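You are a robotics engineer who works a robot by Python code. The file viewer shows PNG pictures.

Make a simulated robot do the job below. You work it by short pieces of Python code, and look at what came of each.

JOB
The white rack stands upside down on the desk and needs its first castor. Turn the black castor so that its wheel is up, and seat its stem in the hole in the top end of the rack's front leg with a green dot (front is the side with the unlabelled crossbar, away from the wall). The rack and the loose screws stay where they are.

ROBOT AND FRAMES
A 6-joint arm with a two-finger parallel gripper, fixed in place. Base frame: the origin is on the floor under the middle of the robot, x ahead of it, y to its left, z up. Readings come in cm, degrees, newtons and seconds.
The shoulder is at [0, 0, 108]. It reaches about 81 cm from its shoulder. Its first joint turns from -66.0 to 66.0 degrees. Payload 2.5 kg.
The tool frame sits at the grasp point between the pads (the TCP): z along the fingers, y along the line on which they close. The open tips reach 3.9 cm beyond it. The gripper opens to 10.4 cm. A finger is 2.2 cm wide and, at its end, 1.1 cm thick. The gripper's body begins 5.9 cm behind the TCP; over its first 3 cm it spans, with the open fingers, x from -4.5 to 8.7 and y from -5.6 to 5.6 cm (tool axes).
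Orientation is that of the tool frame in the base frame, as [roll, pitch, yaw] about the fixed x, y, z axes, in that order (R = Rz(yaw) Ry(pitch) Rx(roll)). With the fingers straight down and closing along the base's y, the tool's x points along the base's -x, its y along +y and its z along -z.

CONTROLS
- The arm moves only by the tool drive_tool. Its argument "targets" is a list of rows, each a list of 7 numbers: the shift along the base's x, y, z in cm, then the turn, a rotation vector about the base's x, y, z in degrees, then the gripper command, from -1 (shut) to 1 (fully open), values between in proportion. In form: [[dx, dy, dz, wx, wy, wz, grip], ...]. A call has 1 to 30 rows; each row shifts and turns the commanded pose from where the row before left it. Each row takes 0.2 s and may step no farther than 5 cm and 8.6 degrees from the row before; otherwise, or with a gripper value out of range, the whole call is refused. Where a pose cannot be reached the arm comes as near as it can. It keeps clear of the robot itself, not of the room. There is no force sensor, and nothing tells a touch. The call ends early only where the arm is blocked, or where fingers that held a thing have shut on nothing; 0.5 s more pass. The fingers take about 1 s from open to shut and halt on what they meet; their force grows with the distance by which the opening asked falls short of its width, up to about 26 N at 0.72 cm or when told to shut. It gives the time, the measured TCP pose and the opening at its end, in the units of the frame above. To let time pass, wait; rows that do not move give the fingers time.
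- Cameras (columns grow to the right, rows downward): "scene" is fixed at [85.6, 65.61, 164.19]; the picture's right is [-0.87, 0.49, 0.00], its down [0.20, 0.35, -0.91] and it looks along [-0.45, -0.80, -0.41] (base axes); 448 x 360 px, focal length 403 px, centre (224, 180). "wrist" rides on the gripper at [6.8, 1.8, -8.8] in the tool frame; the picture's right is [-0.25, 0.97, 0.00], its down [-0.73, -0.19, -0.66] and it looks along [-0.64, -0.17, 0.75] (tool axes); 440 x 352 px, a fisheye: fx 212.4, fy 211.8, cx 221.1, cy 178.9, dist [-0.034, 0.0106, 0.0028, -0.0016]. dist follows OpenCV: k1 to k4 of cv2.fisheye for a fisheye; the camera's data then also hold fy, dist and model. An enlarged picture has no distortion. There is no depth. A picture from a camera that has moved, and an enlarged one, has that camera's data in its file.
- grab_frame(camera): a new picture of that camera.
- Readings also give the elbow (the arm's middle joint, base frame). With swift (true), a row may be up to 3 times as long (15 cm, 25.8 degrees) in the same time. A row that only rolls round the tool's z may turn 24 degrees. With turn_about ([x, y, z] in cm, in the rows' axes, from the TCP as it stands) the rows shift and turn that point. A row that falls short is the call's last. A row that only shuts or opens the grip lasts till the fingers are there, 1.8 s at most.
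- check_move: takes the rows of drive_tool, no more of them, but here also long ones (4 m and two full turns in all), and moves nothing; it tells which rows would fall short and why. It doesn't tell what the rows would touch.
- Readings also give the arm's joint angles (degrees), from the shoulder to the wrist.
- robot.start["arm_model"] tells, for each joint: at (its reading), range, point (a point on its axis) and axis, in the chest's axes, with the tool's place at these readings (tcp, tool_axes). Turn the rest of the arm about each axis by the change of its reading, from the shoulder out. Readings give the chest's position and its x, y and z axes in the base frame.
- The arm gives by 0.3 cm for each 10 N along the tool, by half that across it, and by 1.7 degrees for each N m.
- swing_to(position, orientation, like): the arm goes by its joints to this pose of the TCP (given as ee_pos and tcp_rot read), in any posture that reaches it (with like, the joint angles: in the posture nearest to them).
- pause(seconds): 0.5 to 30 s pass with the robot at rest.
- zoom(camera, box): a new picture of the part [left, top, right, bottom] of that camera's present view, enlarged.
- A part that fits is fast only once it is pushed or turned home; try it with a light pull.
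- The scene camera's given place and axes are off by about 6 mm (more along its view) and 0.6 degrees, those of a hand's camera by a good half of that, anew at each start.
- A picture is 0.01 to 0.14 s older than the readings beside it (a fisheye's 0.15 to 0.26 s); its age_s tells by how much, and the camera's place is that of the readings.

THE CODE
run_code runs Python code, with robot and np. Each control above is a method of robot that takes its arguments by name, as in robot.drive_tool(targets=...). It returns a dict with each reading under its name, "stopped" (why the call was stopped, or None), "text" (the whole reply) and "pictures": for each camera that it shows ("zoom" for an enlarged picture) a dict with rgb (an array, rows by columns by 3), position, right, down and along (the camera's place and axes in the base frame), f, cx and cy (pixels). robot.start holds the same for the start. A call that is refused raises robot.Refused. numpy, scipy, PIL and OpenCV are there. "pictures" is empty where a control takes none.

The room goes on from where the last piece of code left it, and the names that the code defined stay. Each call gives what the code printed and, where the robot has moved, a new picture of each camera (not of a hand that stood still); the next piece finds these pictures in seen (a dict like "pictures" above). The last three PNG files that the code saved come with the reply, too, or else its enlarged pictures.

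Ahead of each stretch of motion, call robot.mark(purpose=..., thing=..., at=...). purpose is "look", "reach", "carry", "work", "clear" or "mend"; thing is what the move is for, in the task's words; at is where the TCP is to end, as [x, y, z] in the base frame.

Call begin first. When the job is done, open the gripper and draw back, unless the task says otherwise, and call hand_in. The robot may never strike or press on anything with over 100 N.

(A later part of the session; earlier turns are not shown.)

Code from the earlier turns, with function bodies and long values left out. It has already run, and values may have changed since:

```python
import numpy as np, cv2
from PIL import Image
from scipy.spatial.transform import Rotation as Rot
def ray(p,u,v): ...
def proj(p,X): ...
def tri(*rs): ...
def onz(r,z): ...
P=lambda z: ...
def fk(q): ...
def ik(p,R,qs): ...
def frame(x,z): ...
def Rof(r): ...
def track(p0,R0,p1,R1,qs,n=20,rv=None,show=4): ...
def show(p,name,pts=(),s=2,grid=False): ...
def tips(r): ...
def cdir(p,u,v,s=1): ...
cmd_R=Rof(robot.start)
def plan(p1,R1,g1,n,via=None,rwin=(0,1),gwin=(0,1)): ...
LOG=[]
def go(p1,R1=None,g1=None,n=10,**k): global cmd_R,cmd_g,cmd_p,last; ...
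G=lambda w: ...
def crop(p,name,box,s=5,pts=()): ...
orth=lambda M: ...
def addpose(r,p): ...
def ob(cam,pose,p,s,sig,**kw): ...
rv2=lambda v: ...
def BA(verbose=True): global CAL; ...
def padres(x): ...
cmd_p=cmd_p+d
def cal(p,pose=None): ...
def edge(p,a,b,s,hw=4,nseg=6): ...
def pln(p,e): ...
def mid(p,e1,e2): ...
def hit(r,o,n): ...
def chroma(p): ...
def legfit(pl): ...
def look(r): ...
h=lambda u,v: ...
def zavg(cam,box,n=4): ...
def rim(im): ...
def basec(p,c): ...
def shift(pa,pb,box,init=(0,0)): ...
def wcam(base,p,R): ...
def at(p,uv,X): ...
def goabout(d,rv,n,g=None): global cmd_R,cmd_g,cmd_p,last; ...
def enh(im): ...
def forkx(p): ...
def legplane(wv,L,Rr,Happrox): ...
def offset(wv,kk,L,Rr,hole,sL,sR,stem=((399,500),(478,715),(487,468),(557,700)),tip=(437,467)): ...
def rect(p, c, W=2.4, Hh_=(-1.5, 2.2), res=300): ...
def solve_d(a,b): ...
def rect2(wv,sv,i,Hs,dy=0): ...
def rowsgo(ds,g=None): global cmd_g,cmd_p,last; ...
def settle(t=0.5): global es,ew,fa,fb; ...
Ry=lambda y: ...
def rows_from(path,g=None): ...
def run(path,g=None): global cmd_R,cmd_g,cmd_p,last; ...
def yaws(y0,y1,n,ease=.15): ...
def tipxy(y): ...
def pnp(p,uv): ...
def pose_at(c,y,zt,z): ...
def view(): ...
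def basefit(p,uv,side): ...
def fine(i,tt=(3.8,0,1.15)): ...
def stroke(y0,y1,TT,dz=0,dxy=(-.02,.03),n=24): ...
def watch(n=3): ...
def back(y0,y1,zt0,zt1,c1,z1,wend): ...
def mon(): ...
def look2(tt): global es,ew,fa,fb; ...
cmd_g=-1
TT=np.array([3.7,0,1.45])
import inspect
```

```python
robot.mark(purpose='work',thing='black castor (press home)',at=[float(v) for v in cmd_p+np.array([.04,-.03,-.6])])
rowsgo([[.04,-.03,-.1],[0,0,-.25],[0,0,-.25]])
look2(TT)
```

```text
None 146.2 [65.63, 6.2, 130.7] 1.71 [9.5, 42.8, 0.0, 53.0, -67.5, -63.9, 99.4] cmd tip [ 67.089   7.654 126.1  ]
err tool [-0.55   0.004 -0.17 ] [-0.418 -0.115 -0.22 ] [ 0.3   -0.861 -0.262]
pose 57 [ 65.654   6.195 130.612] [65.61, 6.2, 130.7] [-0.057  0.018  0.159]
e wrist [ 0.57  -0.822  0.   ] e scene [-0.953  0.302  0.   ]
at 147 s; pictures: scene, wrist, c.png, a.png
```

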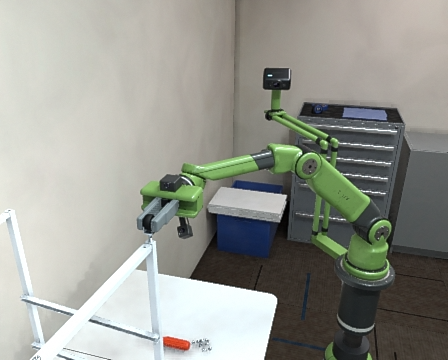

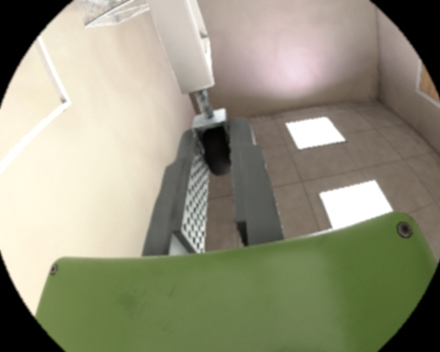

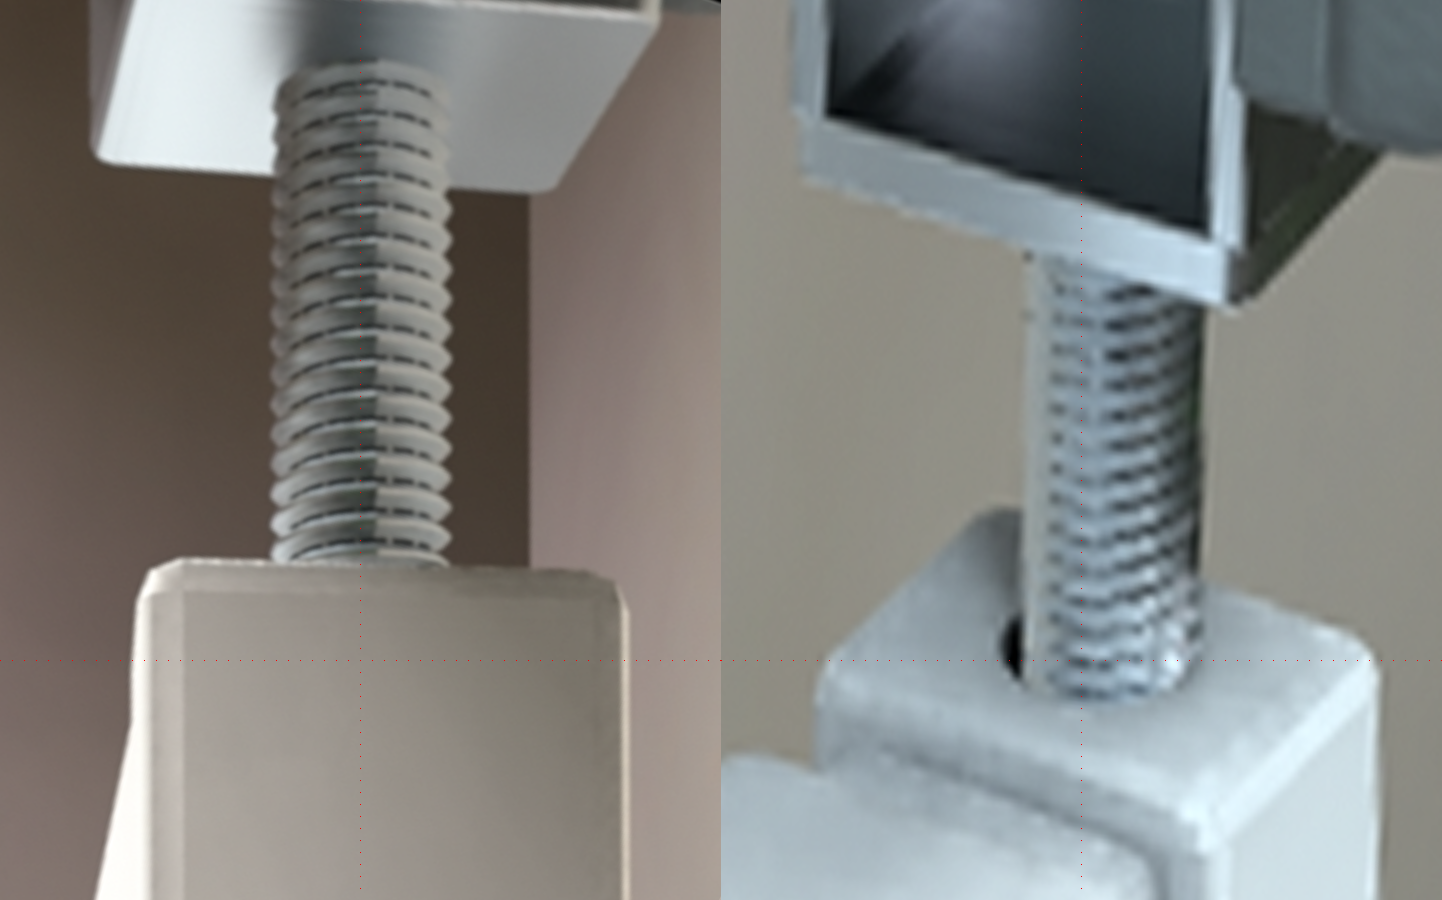

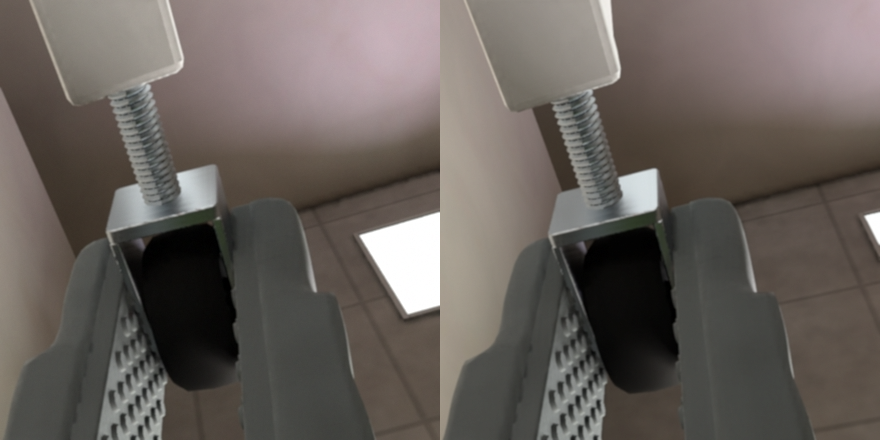

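```python
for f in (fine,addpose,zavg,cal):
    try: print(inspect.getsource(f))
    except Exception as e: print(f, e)
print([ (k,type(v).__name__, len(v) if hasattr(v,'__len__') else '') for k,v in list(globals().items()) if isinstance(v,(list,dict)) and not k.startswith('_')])
for p,R,l in LOG: print(l['time'],np.round(p+R@np.array(TT),2),'err',np.round(R.T@(np.array(l['ee_pos'])-p),2),np.round(R.T@np.degrees(Rot.from_matrix(Rof(l)@R.T).as_rotvec()),2),l['width'],'yaw',round(float(np.degrees(np.arctan2(R[1,2],R[0,2]))),1))
import os; print(os.listdir('.'))
```

```text
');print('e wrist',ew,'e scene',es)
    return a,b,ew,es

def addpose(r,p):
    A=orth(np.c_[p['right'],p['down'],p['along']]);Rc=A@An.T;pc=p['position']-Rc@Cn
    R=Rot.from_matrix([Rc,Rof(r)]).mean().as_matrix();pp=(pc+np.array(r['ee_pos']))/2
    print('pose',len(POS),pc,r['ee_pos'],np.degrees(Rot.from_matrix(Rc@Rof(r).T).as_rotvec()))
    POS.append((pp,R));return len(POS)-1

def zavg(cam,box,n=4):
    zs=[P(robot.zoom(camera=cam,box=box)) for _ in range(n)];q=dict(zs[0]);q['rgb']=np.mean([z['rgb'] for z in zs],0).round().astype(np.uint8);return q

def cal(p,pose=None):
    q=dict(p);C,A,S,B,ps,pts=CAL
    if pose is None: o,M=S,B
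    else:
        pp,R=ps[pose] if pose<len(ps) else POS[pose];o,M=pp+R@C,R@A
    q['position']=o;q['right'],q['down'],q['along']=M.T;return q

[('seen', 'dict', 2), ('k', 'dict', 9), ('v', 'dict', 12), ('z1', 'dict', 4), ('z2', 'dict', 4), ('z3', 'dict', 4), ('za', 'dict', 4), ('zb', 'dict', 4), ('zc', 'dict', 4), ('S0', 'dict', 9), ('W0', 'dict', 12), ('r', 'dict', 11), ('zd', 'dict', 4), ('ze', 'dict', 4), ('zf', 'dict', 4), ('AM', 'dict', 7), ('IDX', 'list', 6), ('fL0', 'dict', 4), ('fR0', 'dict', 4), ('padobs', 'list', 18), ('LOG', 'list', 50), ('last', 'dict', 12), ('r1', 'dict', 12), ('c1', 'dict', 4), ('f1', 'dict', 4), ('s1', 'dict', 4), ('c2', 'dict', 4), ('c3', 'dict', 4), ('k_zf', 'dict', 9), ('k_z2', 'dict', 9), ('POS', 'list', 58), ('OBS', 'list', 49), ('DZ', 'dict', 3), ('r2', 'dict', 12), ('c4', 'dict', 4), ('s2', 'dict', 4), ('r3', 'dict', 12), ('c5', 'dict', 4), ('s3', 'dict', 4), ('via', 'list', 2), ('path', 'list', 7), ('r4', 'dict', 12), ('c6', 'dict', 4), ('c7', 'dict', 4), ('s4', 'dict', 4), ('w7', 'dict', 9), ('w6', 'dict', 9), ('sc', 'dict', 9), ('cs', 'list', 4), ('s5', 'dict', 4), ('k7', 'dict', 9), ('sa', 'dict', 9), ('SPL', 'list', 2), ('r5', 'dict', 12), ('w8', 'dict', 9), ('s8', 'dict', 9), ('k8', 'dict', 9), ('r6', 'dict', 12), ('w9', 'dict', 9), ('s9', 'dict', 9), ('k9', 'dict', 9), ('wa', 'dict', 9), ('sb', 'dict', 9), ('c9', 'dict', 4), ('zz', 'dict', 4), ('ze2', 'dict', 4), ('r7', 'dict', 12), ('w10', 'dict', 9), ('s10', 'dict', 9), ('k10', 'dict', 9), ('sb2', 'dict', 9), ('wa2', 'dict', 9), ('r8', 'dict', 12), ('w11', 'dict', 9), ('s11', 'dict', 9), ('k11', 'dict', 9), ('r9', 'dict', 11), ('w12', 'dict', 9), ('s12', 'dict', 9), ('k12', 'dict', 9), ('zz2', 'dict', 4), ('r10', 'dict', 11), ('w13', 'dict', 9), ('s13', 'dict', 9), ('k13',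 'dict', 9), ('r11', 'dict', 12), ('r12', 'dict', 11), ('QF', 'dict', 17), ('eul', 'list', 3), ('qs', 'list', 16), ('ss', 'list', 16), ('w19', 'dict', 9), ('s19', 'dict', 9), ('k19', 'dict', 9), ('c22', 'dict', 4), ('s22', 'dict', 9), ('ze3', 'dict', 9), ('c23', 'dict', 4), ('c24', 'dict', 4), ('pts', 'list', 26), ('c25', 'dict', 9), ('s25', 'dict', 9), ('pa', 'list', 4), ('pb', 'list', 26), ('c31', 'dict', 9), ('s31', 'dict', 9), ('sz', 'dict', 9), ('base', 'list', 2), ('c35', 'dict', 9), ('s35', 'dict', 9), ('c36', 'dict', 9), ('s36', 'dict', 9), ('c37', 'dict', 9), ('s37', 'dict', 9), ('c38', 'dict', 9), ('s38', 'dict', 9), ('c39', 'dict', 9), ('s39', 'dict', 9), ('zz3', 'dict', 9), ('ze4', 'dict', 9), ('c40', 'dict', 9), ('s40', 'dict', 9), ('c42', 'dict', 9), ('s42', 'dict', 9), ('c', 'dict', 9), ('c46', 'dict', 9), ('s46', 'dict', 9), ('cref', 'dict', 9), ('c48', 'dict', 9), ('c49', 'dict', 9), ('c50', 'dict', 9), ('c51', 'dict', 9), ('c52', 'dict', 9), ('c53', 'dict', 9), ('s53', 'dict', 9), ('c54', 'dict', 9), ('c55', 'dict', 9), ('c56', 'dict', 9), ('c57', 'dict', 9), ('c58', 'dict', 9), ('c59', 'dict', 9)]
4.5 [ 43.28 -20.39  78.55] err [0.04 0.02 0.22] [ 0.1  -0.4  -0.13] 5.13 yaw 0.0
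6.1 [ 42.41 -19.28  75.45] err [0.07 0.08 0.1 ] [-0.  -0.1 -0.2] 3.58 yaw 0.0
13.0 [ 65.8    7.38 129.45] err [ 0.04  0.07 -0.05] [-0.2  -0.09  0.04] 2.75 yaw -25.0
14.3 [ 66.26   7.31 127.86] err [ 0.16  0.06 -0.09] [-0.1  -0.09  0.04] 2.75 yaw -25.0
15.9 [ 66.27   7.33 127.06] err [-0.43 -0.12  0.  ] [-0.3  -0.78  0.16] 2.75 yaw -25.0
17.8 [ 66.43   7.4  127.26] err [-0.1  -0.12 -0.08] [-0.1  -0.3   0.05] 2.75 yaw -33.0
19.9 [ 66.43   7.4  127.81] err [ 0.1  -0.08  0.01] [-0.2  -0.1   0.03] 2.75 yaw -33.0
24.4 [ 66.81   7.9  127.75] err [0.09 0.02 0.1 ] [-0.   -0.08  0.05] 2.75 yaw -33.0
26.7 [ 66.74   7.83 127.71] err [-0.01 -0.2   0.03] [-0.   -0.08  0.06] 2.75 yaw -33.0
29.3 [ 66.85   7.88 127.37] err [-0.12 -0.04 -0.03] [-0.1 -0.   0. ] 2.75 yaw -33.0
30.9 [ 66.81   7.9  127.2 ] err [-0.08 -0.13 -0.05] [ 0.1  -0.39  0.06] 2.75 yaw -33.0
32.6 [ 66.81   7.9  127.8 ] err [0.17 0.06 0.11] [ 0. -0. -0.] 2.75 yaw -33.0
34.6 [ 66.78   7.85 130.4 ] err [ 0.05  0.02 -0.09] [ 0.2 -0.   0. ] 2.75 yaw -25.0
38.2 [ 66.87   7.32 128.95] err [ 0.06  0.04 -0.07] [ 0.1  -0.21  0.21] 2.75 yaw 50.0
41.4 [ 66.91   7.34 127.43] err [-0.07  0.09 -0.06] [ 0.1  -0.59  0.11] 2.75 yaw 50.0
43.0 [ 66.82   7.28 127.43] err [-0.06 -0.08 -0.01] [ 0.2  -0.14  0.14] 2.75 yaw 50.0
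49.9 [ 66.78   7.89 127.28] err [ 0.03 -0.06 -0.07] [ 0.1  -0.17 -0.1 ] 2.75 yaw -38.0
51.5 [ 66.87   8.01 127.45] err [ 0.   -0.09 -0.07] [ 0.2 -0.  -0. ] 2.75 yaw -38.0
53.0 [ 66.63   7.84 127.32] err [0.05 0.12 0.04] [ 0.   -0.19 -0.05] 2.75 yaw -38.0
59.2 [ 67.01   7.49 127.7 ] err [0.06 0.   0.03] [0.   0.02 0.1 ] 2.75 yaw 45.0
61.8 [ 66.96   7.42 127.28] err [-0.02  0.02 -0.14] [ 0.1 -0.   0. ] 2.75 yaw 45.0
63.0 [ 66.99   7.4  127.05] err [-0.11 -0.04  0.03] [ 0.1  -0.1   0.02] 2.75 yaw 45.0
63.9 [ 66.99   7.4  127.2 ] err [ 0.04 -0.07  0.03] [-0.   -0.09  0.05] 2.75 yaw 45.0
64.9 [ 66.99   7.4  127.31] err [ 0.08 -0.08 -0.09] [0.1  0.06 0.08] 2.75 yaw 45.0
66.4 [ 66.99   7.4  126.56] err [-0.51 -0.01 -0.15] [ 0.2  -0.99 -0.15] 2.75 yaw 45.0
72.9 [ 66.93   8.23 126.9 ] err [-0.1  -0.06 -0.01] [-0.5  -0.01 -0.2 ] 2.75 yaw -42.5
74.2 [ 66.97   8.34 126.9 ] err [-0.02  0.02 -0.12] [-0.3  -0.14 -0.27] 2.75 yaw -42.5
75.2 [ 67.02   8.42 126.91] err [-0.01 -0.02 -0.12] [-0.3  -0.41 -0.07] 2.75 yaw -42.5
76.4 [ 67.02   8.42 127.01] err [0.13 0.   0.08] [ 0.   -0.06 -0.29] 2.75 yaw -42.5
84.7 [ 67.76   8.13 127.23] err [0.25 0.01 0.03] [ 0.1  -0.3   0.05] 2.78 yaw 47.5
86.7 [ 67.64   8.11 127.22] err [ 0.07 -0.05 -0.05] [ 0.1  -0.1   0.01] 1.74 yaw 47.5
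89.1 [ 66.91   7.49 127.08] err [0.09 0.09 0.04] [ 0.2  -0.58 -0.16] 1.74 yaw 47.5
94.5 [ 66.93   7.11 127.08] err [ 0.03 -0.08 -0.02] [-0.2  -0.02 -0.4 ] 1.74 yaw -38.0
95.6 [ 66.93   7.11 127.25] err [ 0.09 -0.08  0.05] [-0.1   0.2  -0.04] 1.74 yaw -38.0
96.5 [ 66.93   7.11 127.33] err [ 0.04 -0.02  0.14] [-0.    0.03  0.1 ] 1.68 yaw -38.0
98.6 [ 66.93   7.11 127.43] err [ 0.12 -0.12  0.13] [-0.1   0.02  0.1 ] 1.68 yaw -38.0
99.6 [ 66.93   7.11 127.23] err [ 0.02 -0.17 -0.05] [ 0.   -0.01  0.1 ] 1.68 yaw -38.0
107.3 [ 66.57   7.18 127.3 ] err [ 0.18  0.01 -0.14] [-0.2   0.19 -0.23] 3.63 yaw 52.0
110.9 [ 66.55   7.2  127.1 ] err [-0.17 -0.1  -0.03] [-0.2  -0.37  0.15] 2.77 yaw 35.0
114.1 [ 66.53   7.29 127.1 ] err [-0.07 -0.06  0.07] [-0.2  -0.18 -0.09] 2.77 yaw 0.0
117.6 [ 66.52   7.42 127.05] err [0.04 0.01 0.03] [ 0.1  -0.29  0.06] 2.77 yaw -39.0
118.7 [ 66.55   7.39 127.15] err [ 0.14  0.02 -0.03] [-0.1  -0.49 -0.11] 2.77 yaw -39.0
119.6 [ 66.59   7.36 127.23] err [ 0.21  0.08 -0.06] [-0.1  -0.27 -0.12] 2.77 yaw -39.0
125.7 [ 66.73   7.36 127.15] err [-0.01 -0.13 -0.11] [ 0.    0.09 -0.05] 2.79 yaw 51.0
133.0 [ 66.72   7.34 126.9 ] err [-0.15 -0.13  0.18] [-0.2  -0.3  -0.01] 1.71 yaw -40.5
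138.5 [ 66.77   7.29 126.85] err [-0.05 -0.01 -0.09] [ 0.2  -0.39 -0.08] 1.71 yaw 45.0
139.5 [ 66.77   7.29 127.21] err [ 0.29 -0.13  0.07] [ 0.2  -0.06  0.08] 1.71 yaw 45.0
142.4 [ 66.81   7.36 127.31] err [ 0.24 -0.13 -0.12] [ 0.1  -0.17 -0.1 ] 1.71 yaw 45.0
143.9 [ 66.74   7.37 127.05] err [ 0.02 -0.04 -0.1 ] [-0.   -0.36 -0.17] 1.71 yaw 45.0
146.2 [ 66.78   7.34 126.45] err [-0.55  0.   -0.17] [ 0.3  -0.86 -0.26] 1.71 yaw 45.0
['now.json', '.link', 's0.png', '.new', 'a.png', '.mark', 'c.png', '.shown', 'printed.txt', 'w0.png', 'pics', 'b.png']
at 147 s; pictures: none, as the robot has not moved
```

```python
robot.mark(purpose='work',thing='black castor (press home)',at=[float(v) for v in cmd_p+np.array([.08,.07,-.32])])
rowsgo([[.04,.035,-.16]]*2)
look2(TT)
```

```text
None 147.3 [65.64, 6.22, 130.68] 1.71 [9.5, 42.9, 0.0, 53.2, -66.9, -64.0, 98.8] cmd tip [ 67.169   7.724 125.78 ]
err tool [-0.85   0.018 -0.255] [-0.661 -0.134 -0.305] [ 0.3   -1.145 -0.358]
pose 58 [ 65.703   6.165 130.592] [65.64, 6.23, 130.68] [-0.112  0.067  0.087]
e wrist [ 0.571 -0.821  0.   ] e scene [-0.953  0.302  0.   ]
at 148 s; pictures: scene, wrist, c.png, a.png
```

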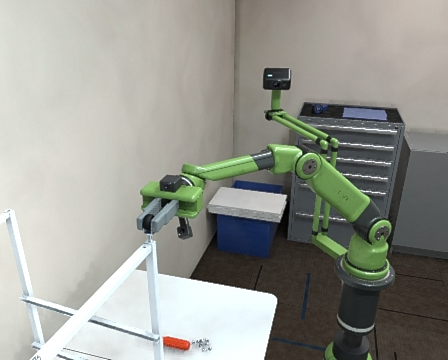

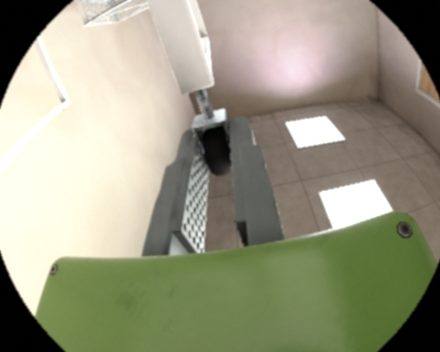

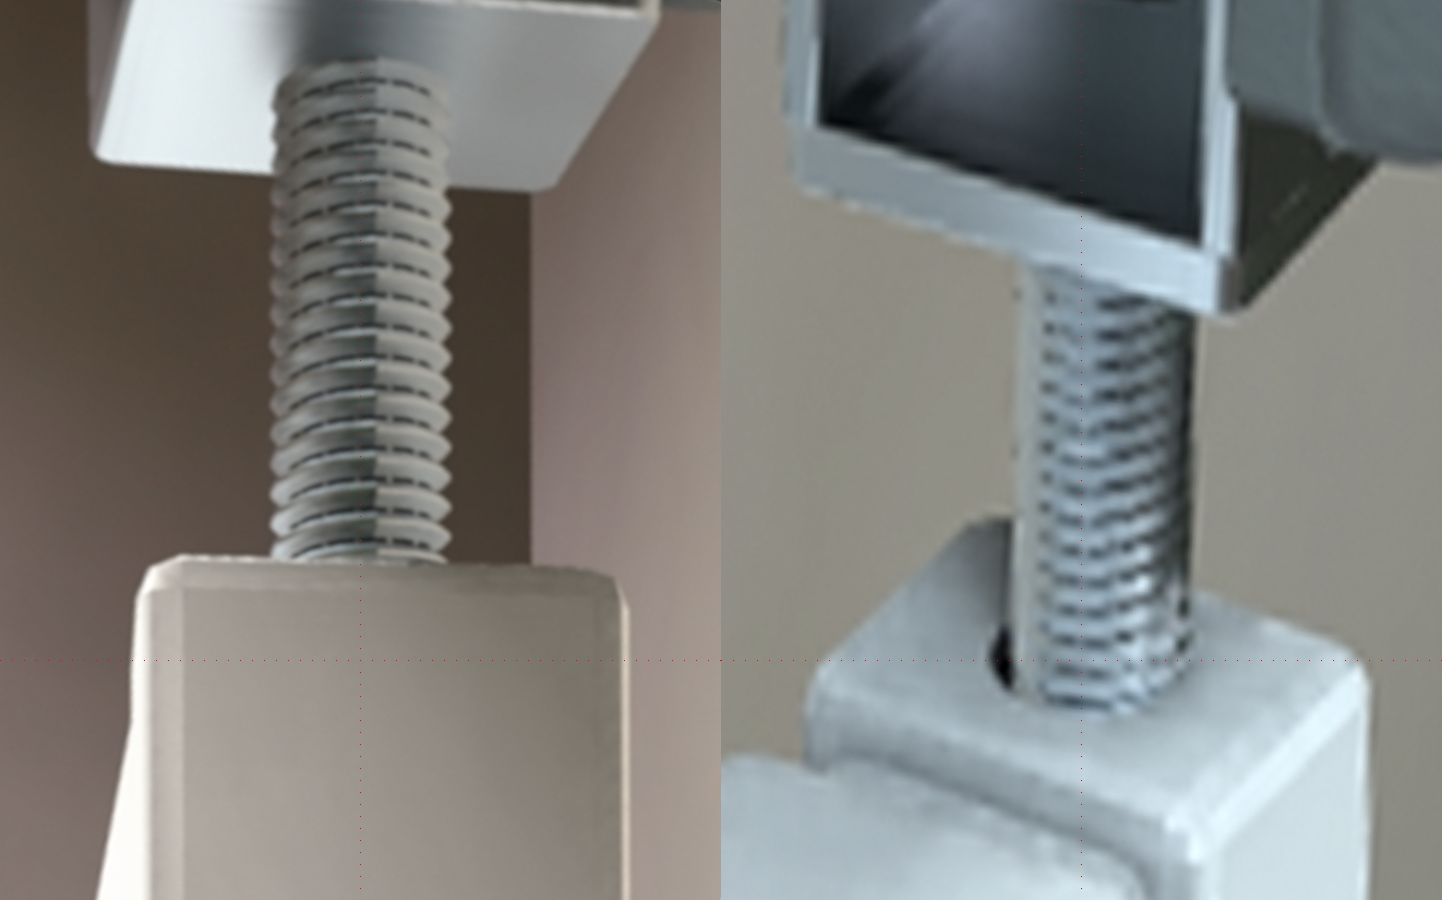

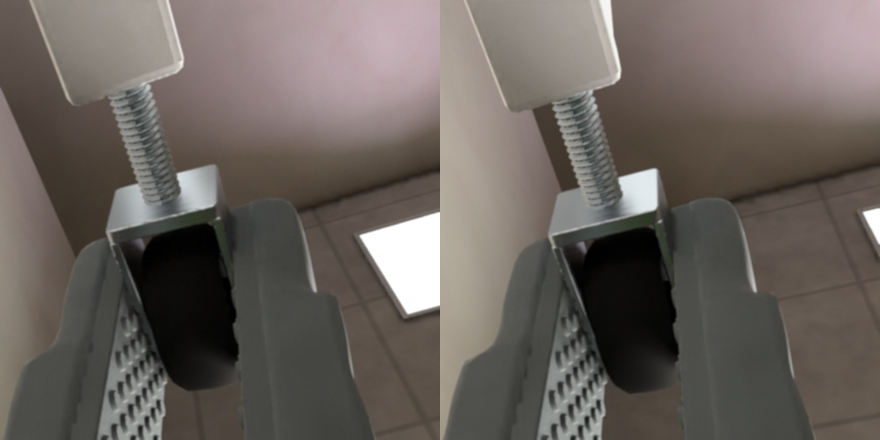

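```python
d=np.array([-.06,-.03,.93])
robot.mark(purpose='work',thing='black castor (light pull)',at=[float(v) for v in cmd_p+d])
rowsgo([d/3]*3)
c60,i60=look2(TT)
```

```text
None 148.8 [65.64, 6.36, 130.7] 1.71 [9.4, 43.1, 0.0, 51.9, -68.8, -63.8, 100.8] cmd tip [ 67.109   7.694 126.71 ]
err tool [ 0.06   0.096 -0.092] [ 0.148 -0.115 -0.12 ] [ 0.2   -0.184 -0.078]
pose 59 [ 65.751   6.216 130.62 ] [65.65, 6.36, 130.71] [-0.083  0.025  0.056]
e wrist [ 0.573 -0.819  0.   ] e scene [-0.953  0.302  0.   ]
at 149 s; pictures: scene, wrist, c.png, a.png
```

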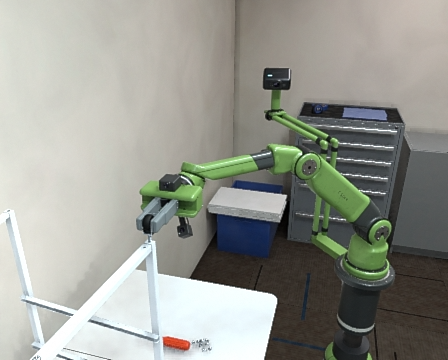

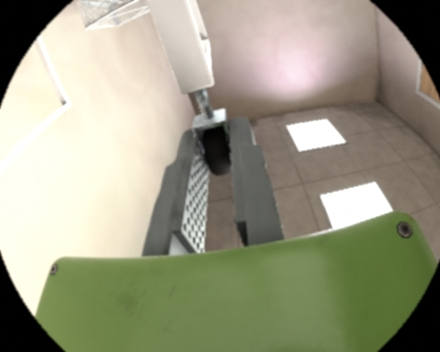

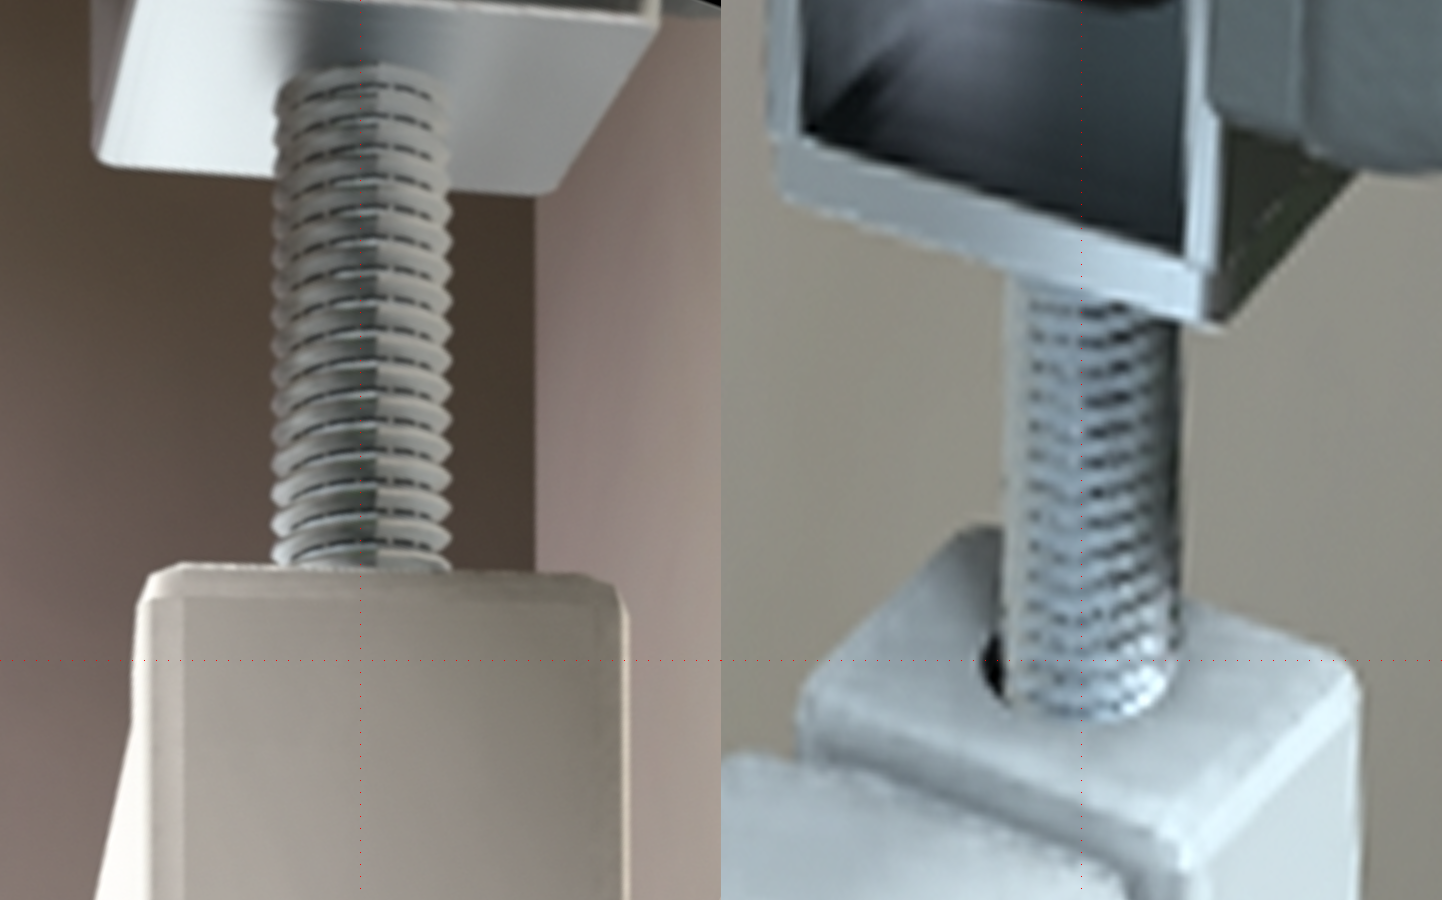

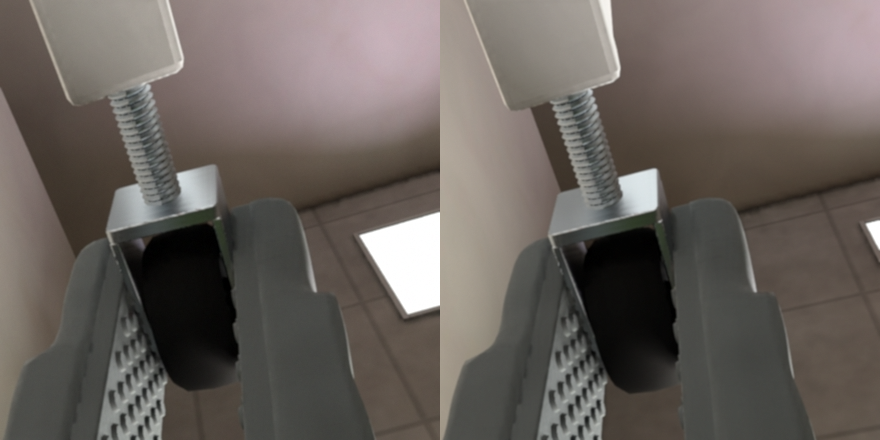

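```python
d=np.array([.02,.02,.15])
robot.mark(purpose='work',thing='black castor (light pull)',at=[float(v) for v in cmd_p+d])
rowsgo([d])
c61,i61=look2(TT)
```

```text
None 149.8 [65.8, 6.31, 130.71] 1.71 [9.4, 43.4, 0.0, 51.1, -69.3, -63.8, 101.6] cmd tip [ 67.129   7.714 126.86 ]
err tool [ 0.2   -0.053 -0.042] [ 0.231 -0.19  -0.084] [ 0.2   -0.077 -0.063]
pose 60 [ 65.857   6.323 130.736] [65.8, 6.31, 130.72] [-0.016 -0.092  0.179]
e wrist [ 0.572 -0.82   0.   ] e scene [-0.953  0.302  0.   ]
at 150 s; pictures: scene, wrist, c.png, a.png
```

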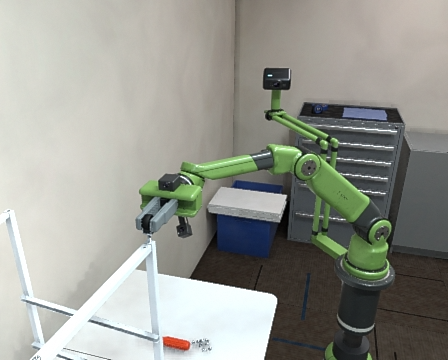

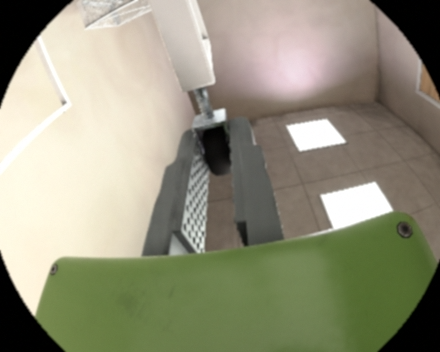

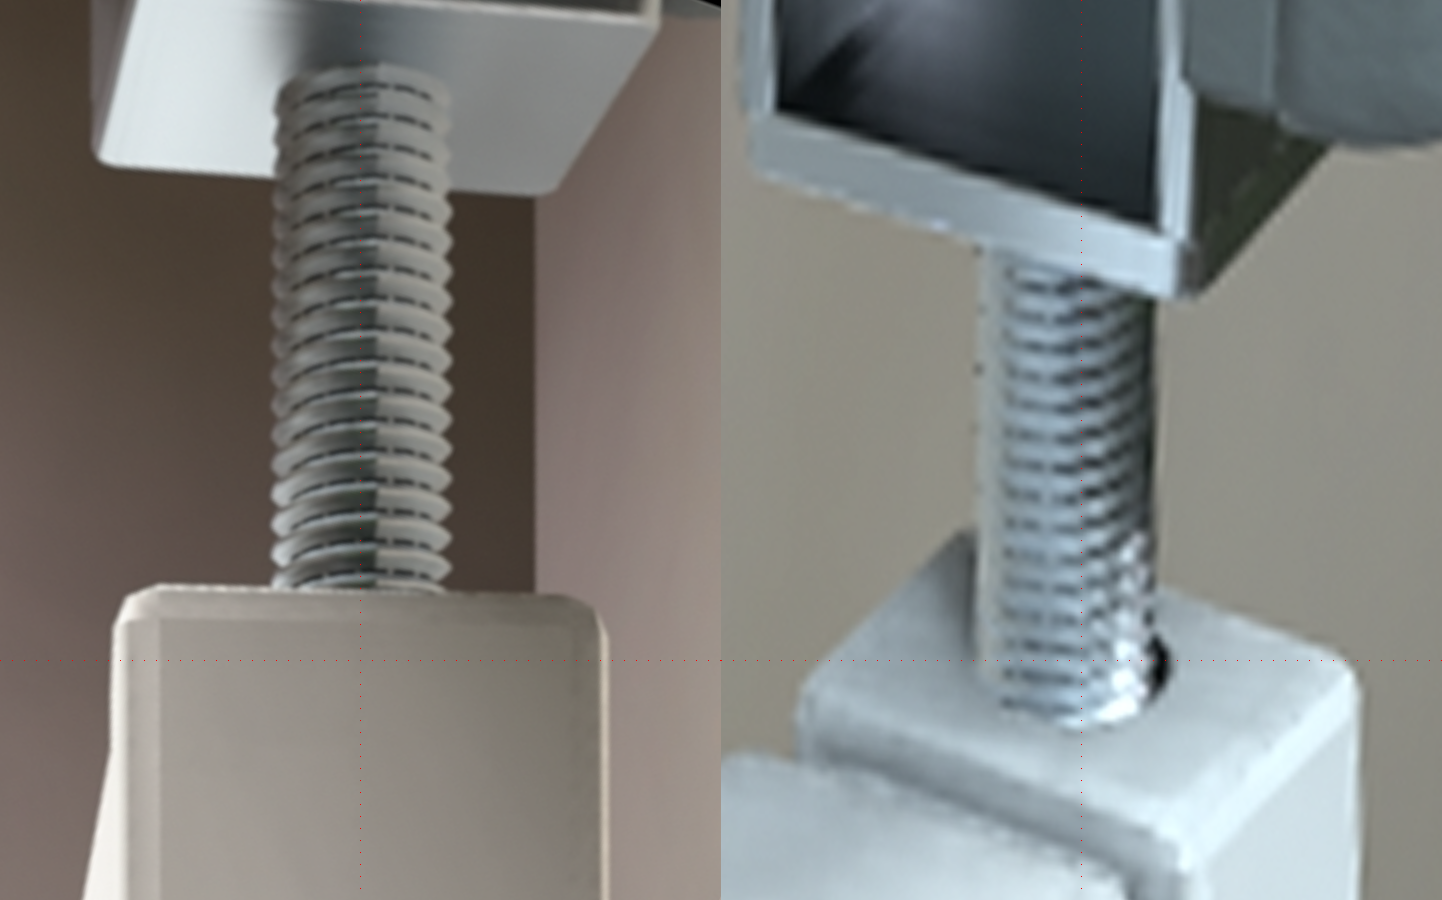

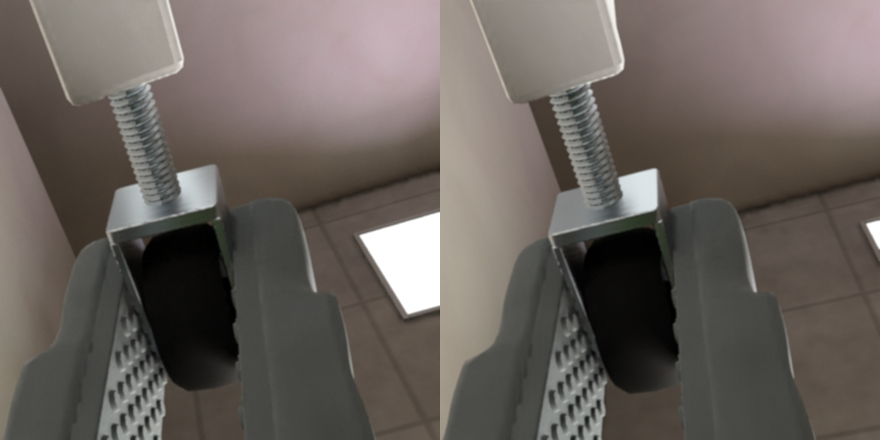

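```python
d=np.array([-.035,.055,-.02])
robot.mark(purpose='work',thing='black castor (centre stem in hole)',at=[float(v) for v in cmd_p+d])
rowsgo([d])
c62,i62=look2(TT)
```

```text
None 150.8 [65.71, 6.25, 130.78] 1.71 [9.4, 43.1, 0.0, 51.7, -69.1, -63.7, 101.2] cmd tip [ 67.094   7.769 126.84 ]
err tool [ 0.11  -0.095 -0.163] [ 0.223 -0.199 -0.164] [ 0.3   -0.184 -0.077]
pose 61 [ 65.738   6.209 130.645] [65.7, 6.26, 130.79] [-0.077  0.157 -0.001]
e wrist [ 0.571 -0.821  0.   ] e scene [-0.953  0.302  0.   ]
at 151 s; pictures: scene, wrist, c.png, a.png
```

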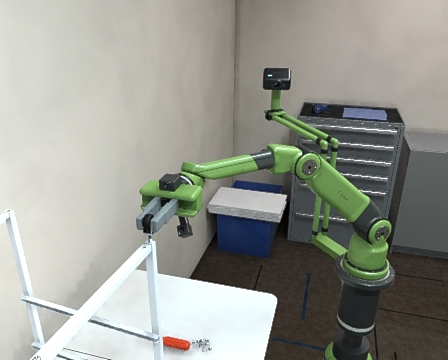

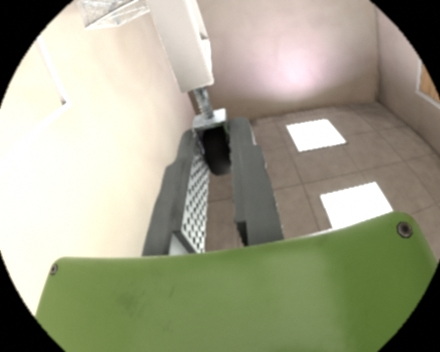

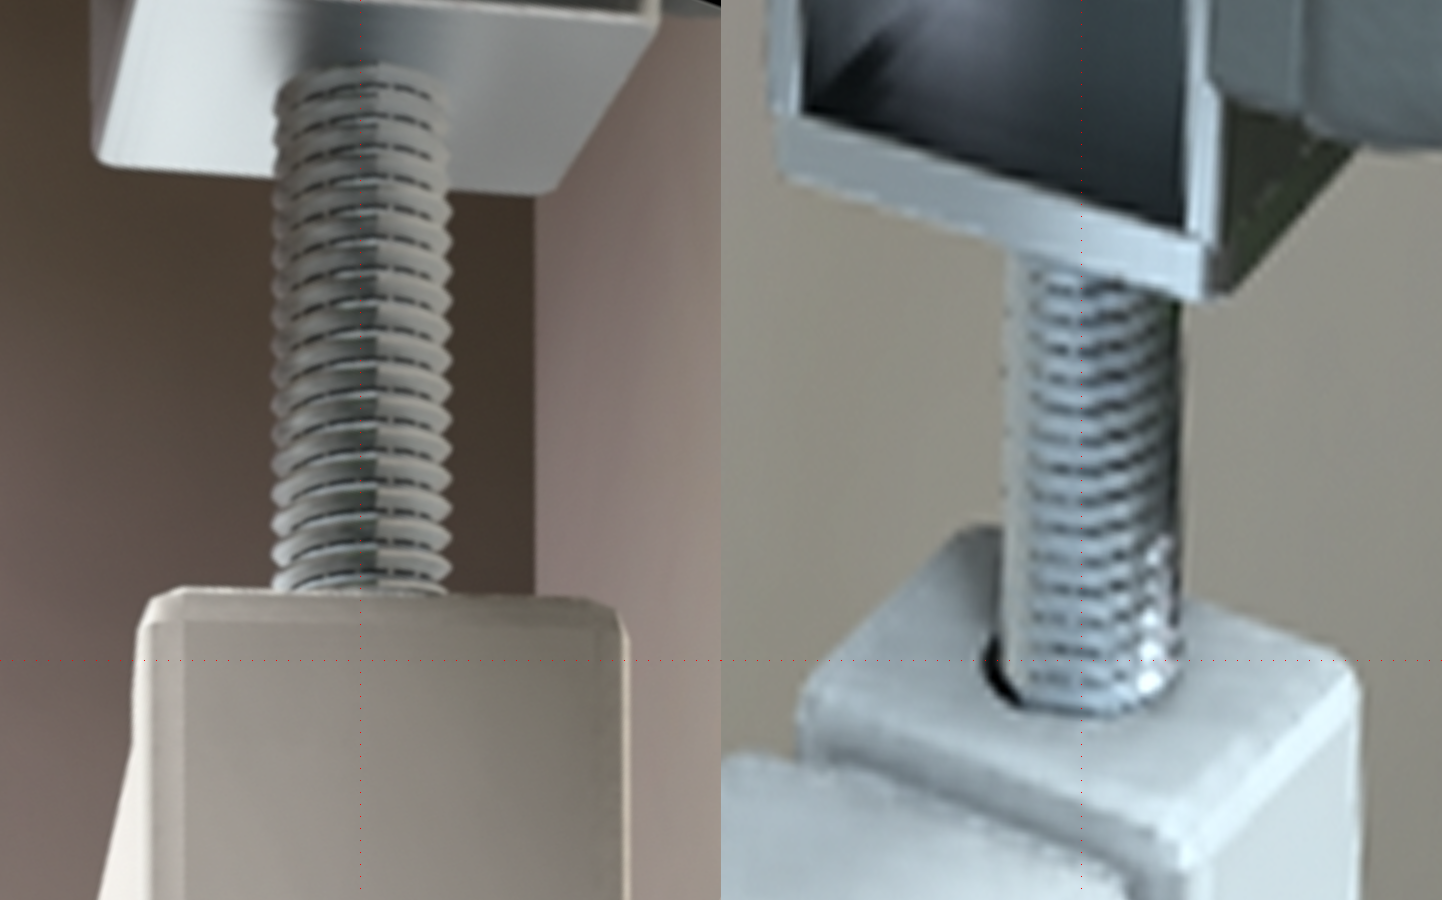

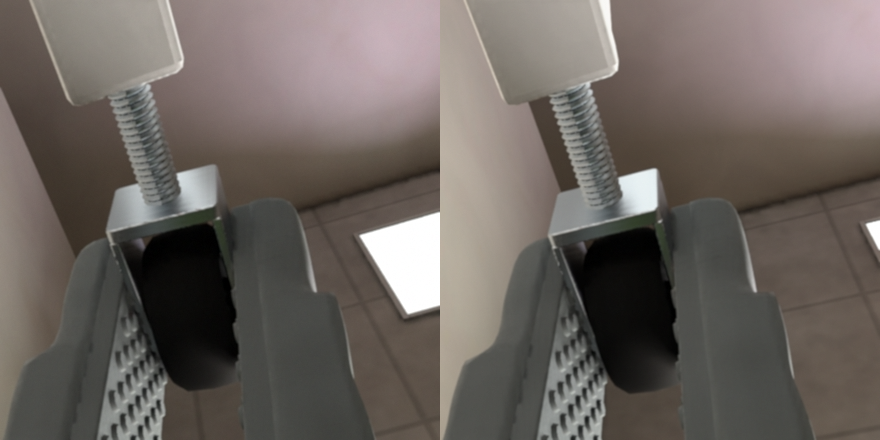

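```python
d=np.array([.03,-.02,-.17])
robot.mark(purpose='work',thing='black castor (press home)',at=[float(v) for v in cmd_p+d])
rowsgo([[.03,-.02,-.03],[0,0,-.14]])
c63,i63=look2(TT)
```

```text
None 152.0 [65.73, 6.3, 130.68] 1.71 [9.4, 43.1, 0.0, 51.9, -68.9, -63.8, 100.9] cmd tip [ 67.124   7.749 126.67 ]
err tool [ 0.04  -0.039 -0.12 ] [ 0.138 -0.14  -0.17 ] [ 0.2   -0.161 -0.119]
pose 62 [ 65.734   6.137 130.574] [65.73, 6.3, 130.68] [-0.09  -0.209  0.041]
e wrist [ 0.572 -0.82   0.   ] e scene [-0.953  0.302  0.   ]
at 153 s; pictures: scene, wrist, c.png, a.png
```

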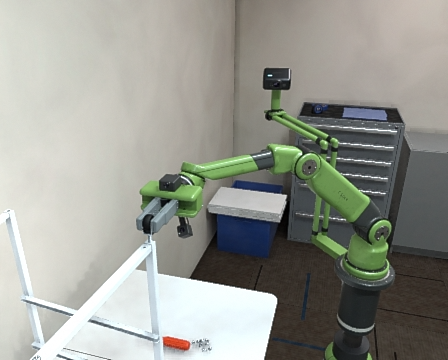

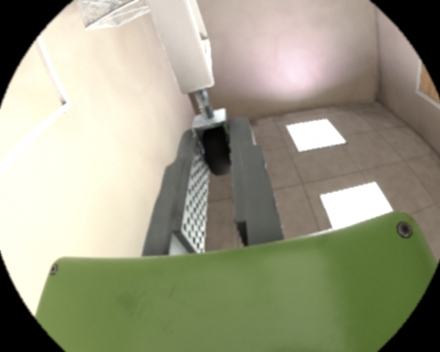

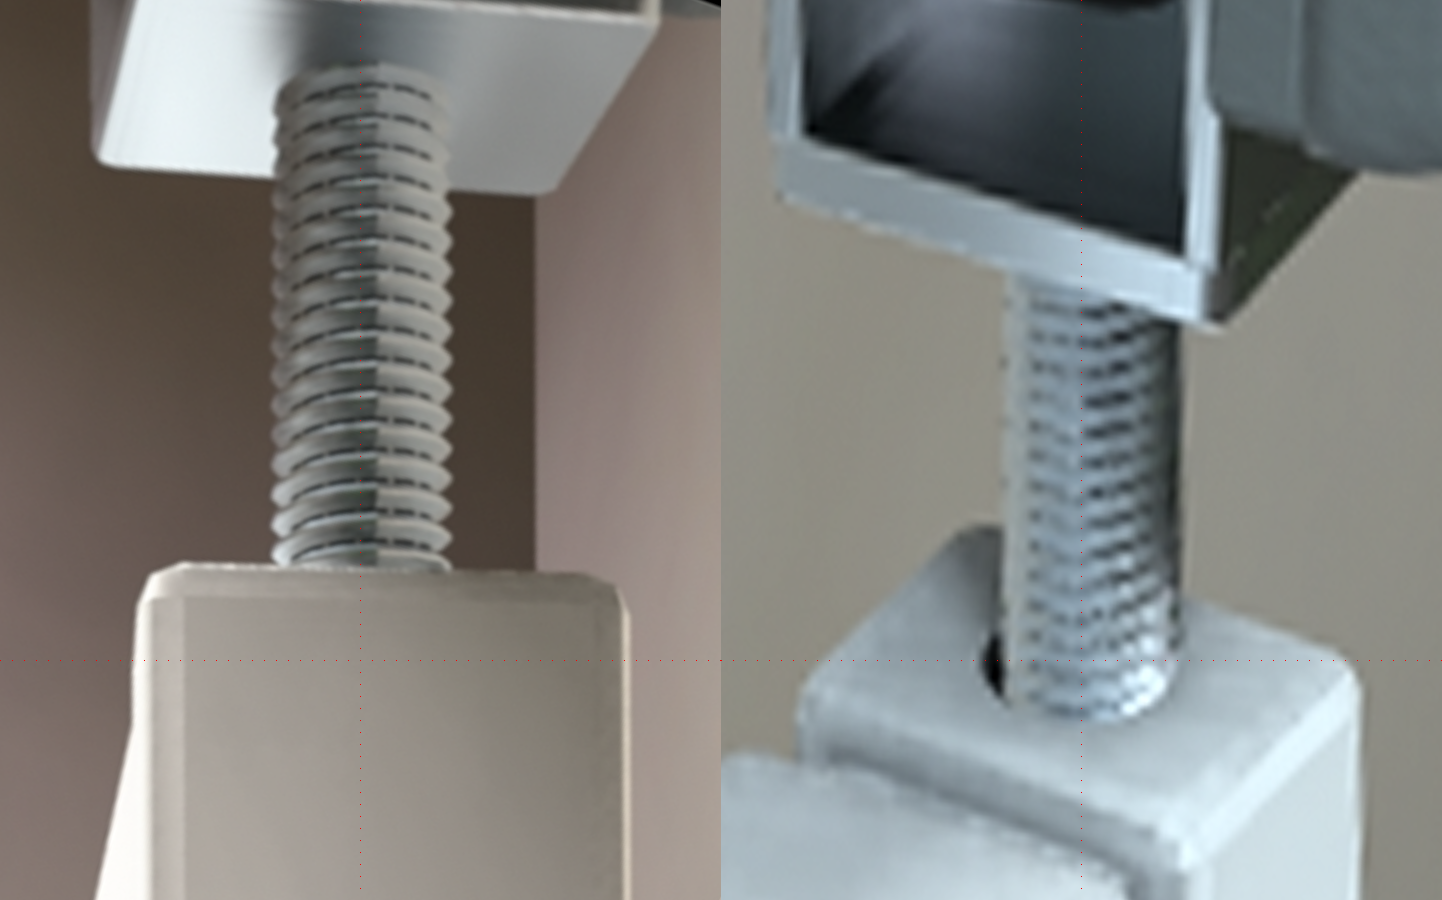

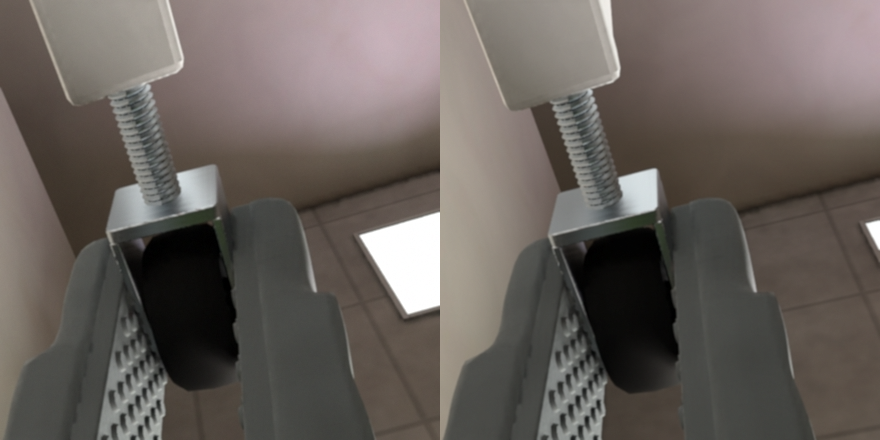

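```python
import cv2
ims=[]
for n in ['s22','s25','s31','s35','s36','s37','s38','s39','s40','s42','s46','s53']:
    im=globals()[n]['rgb'][60:330,130:330].copy();im=cv2.resize(im,None,fx=1.8,fy=1.8,interpolation=cv2.INTER_CUBIC);cv2.putText(im,n,(5,25),0,.8,(255,0,0),2);ims.append(im)
Image.fromarray(np.vstack([np.hstack(ims[i:i+4]) for i in (0,4,8)])).save('b.png')
ims=[]
for n in ['c25','c31','c35','c36','c37','c38','c39','c40','c42','c46','c48','c49','c50','c51','c52','c53','c54','c55','c56','c57']:
    im=globals()[n]['rgb'][:300,20:300].copy();cv2.putText(im,n,(5,25),0,.8,(255,0,0),2);ims.append(im)
Image.fromarray(np.vstack([np.hstack(ims[i:i+5]) for i in (0,5,10,15)])).save('a.png')
```

```text
at 153 s; pictures: b.png, a.png
```

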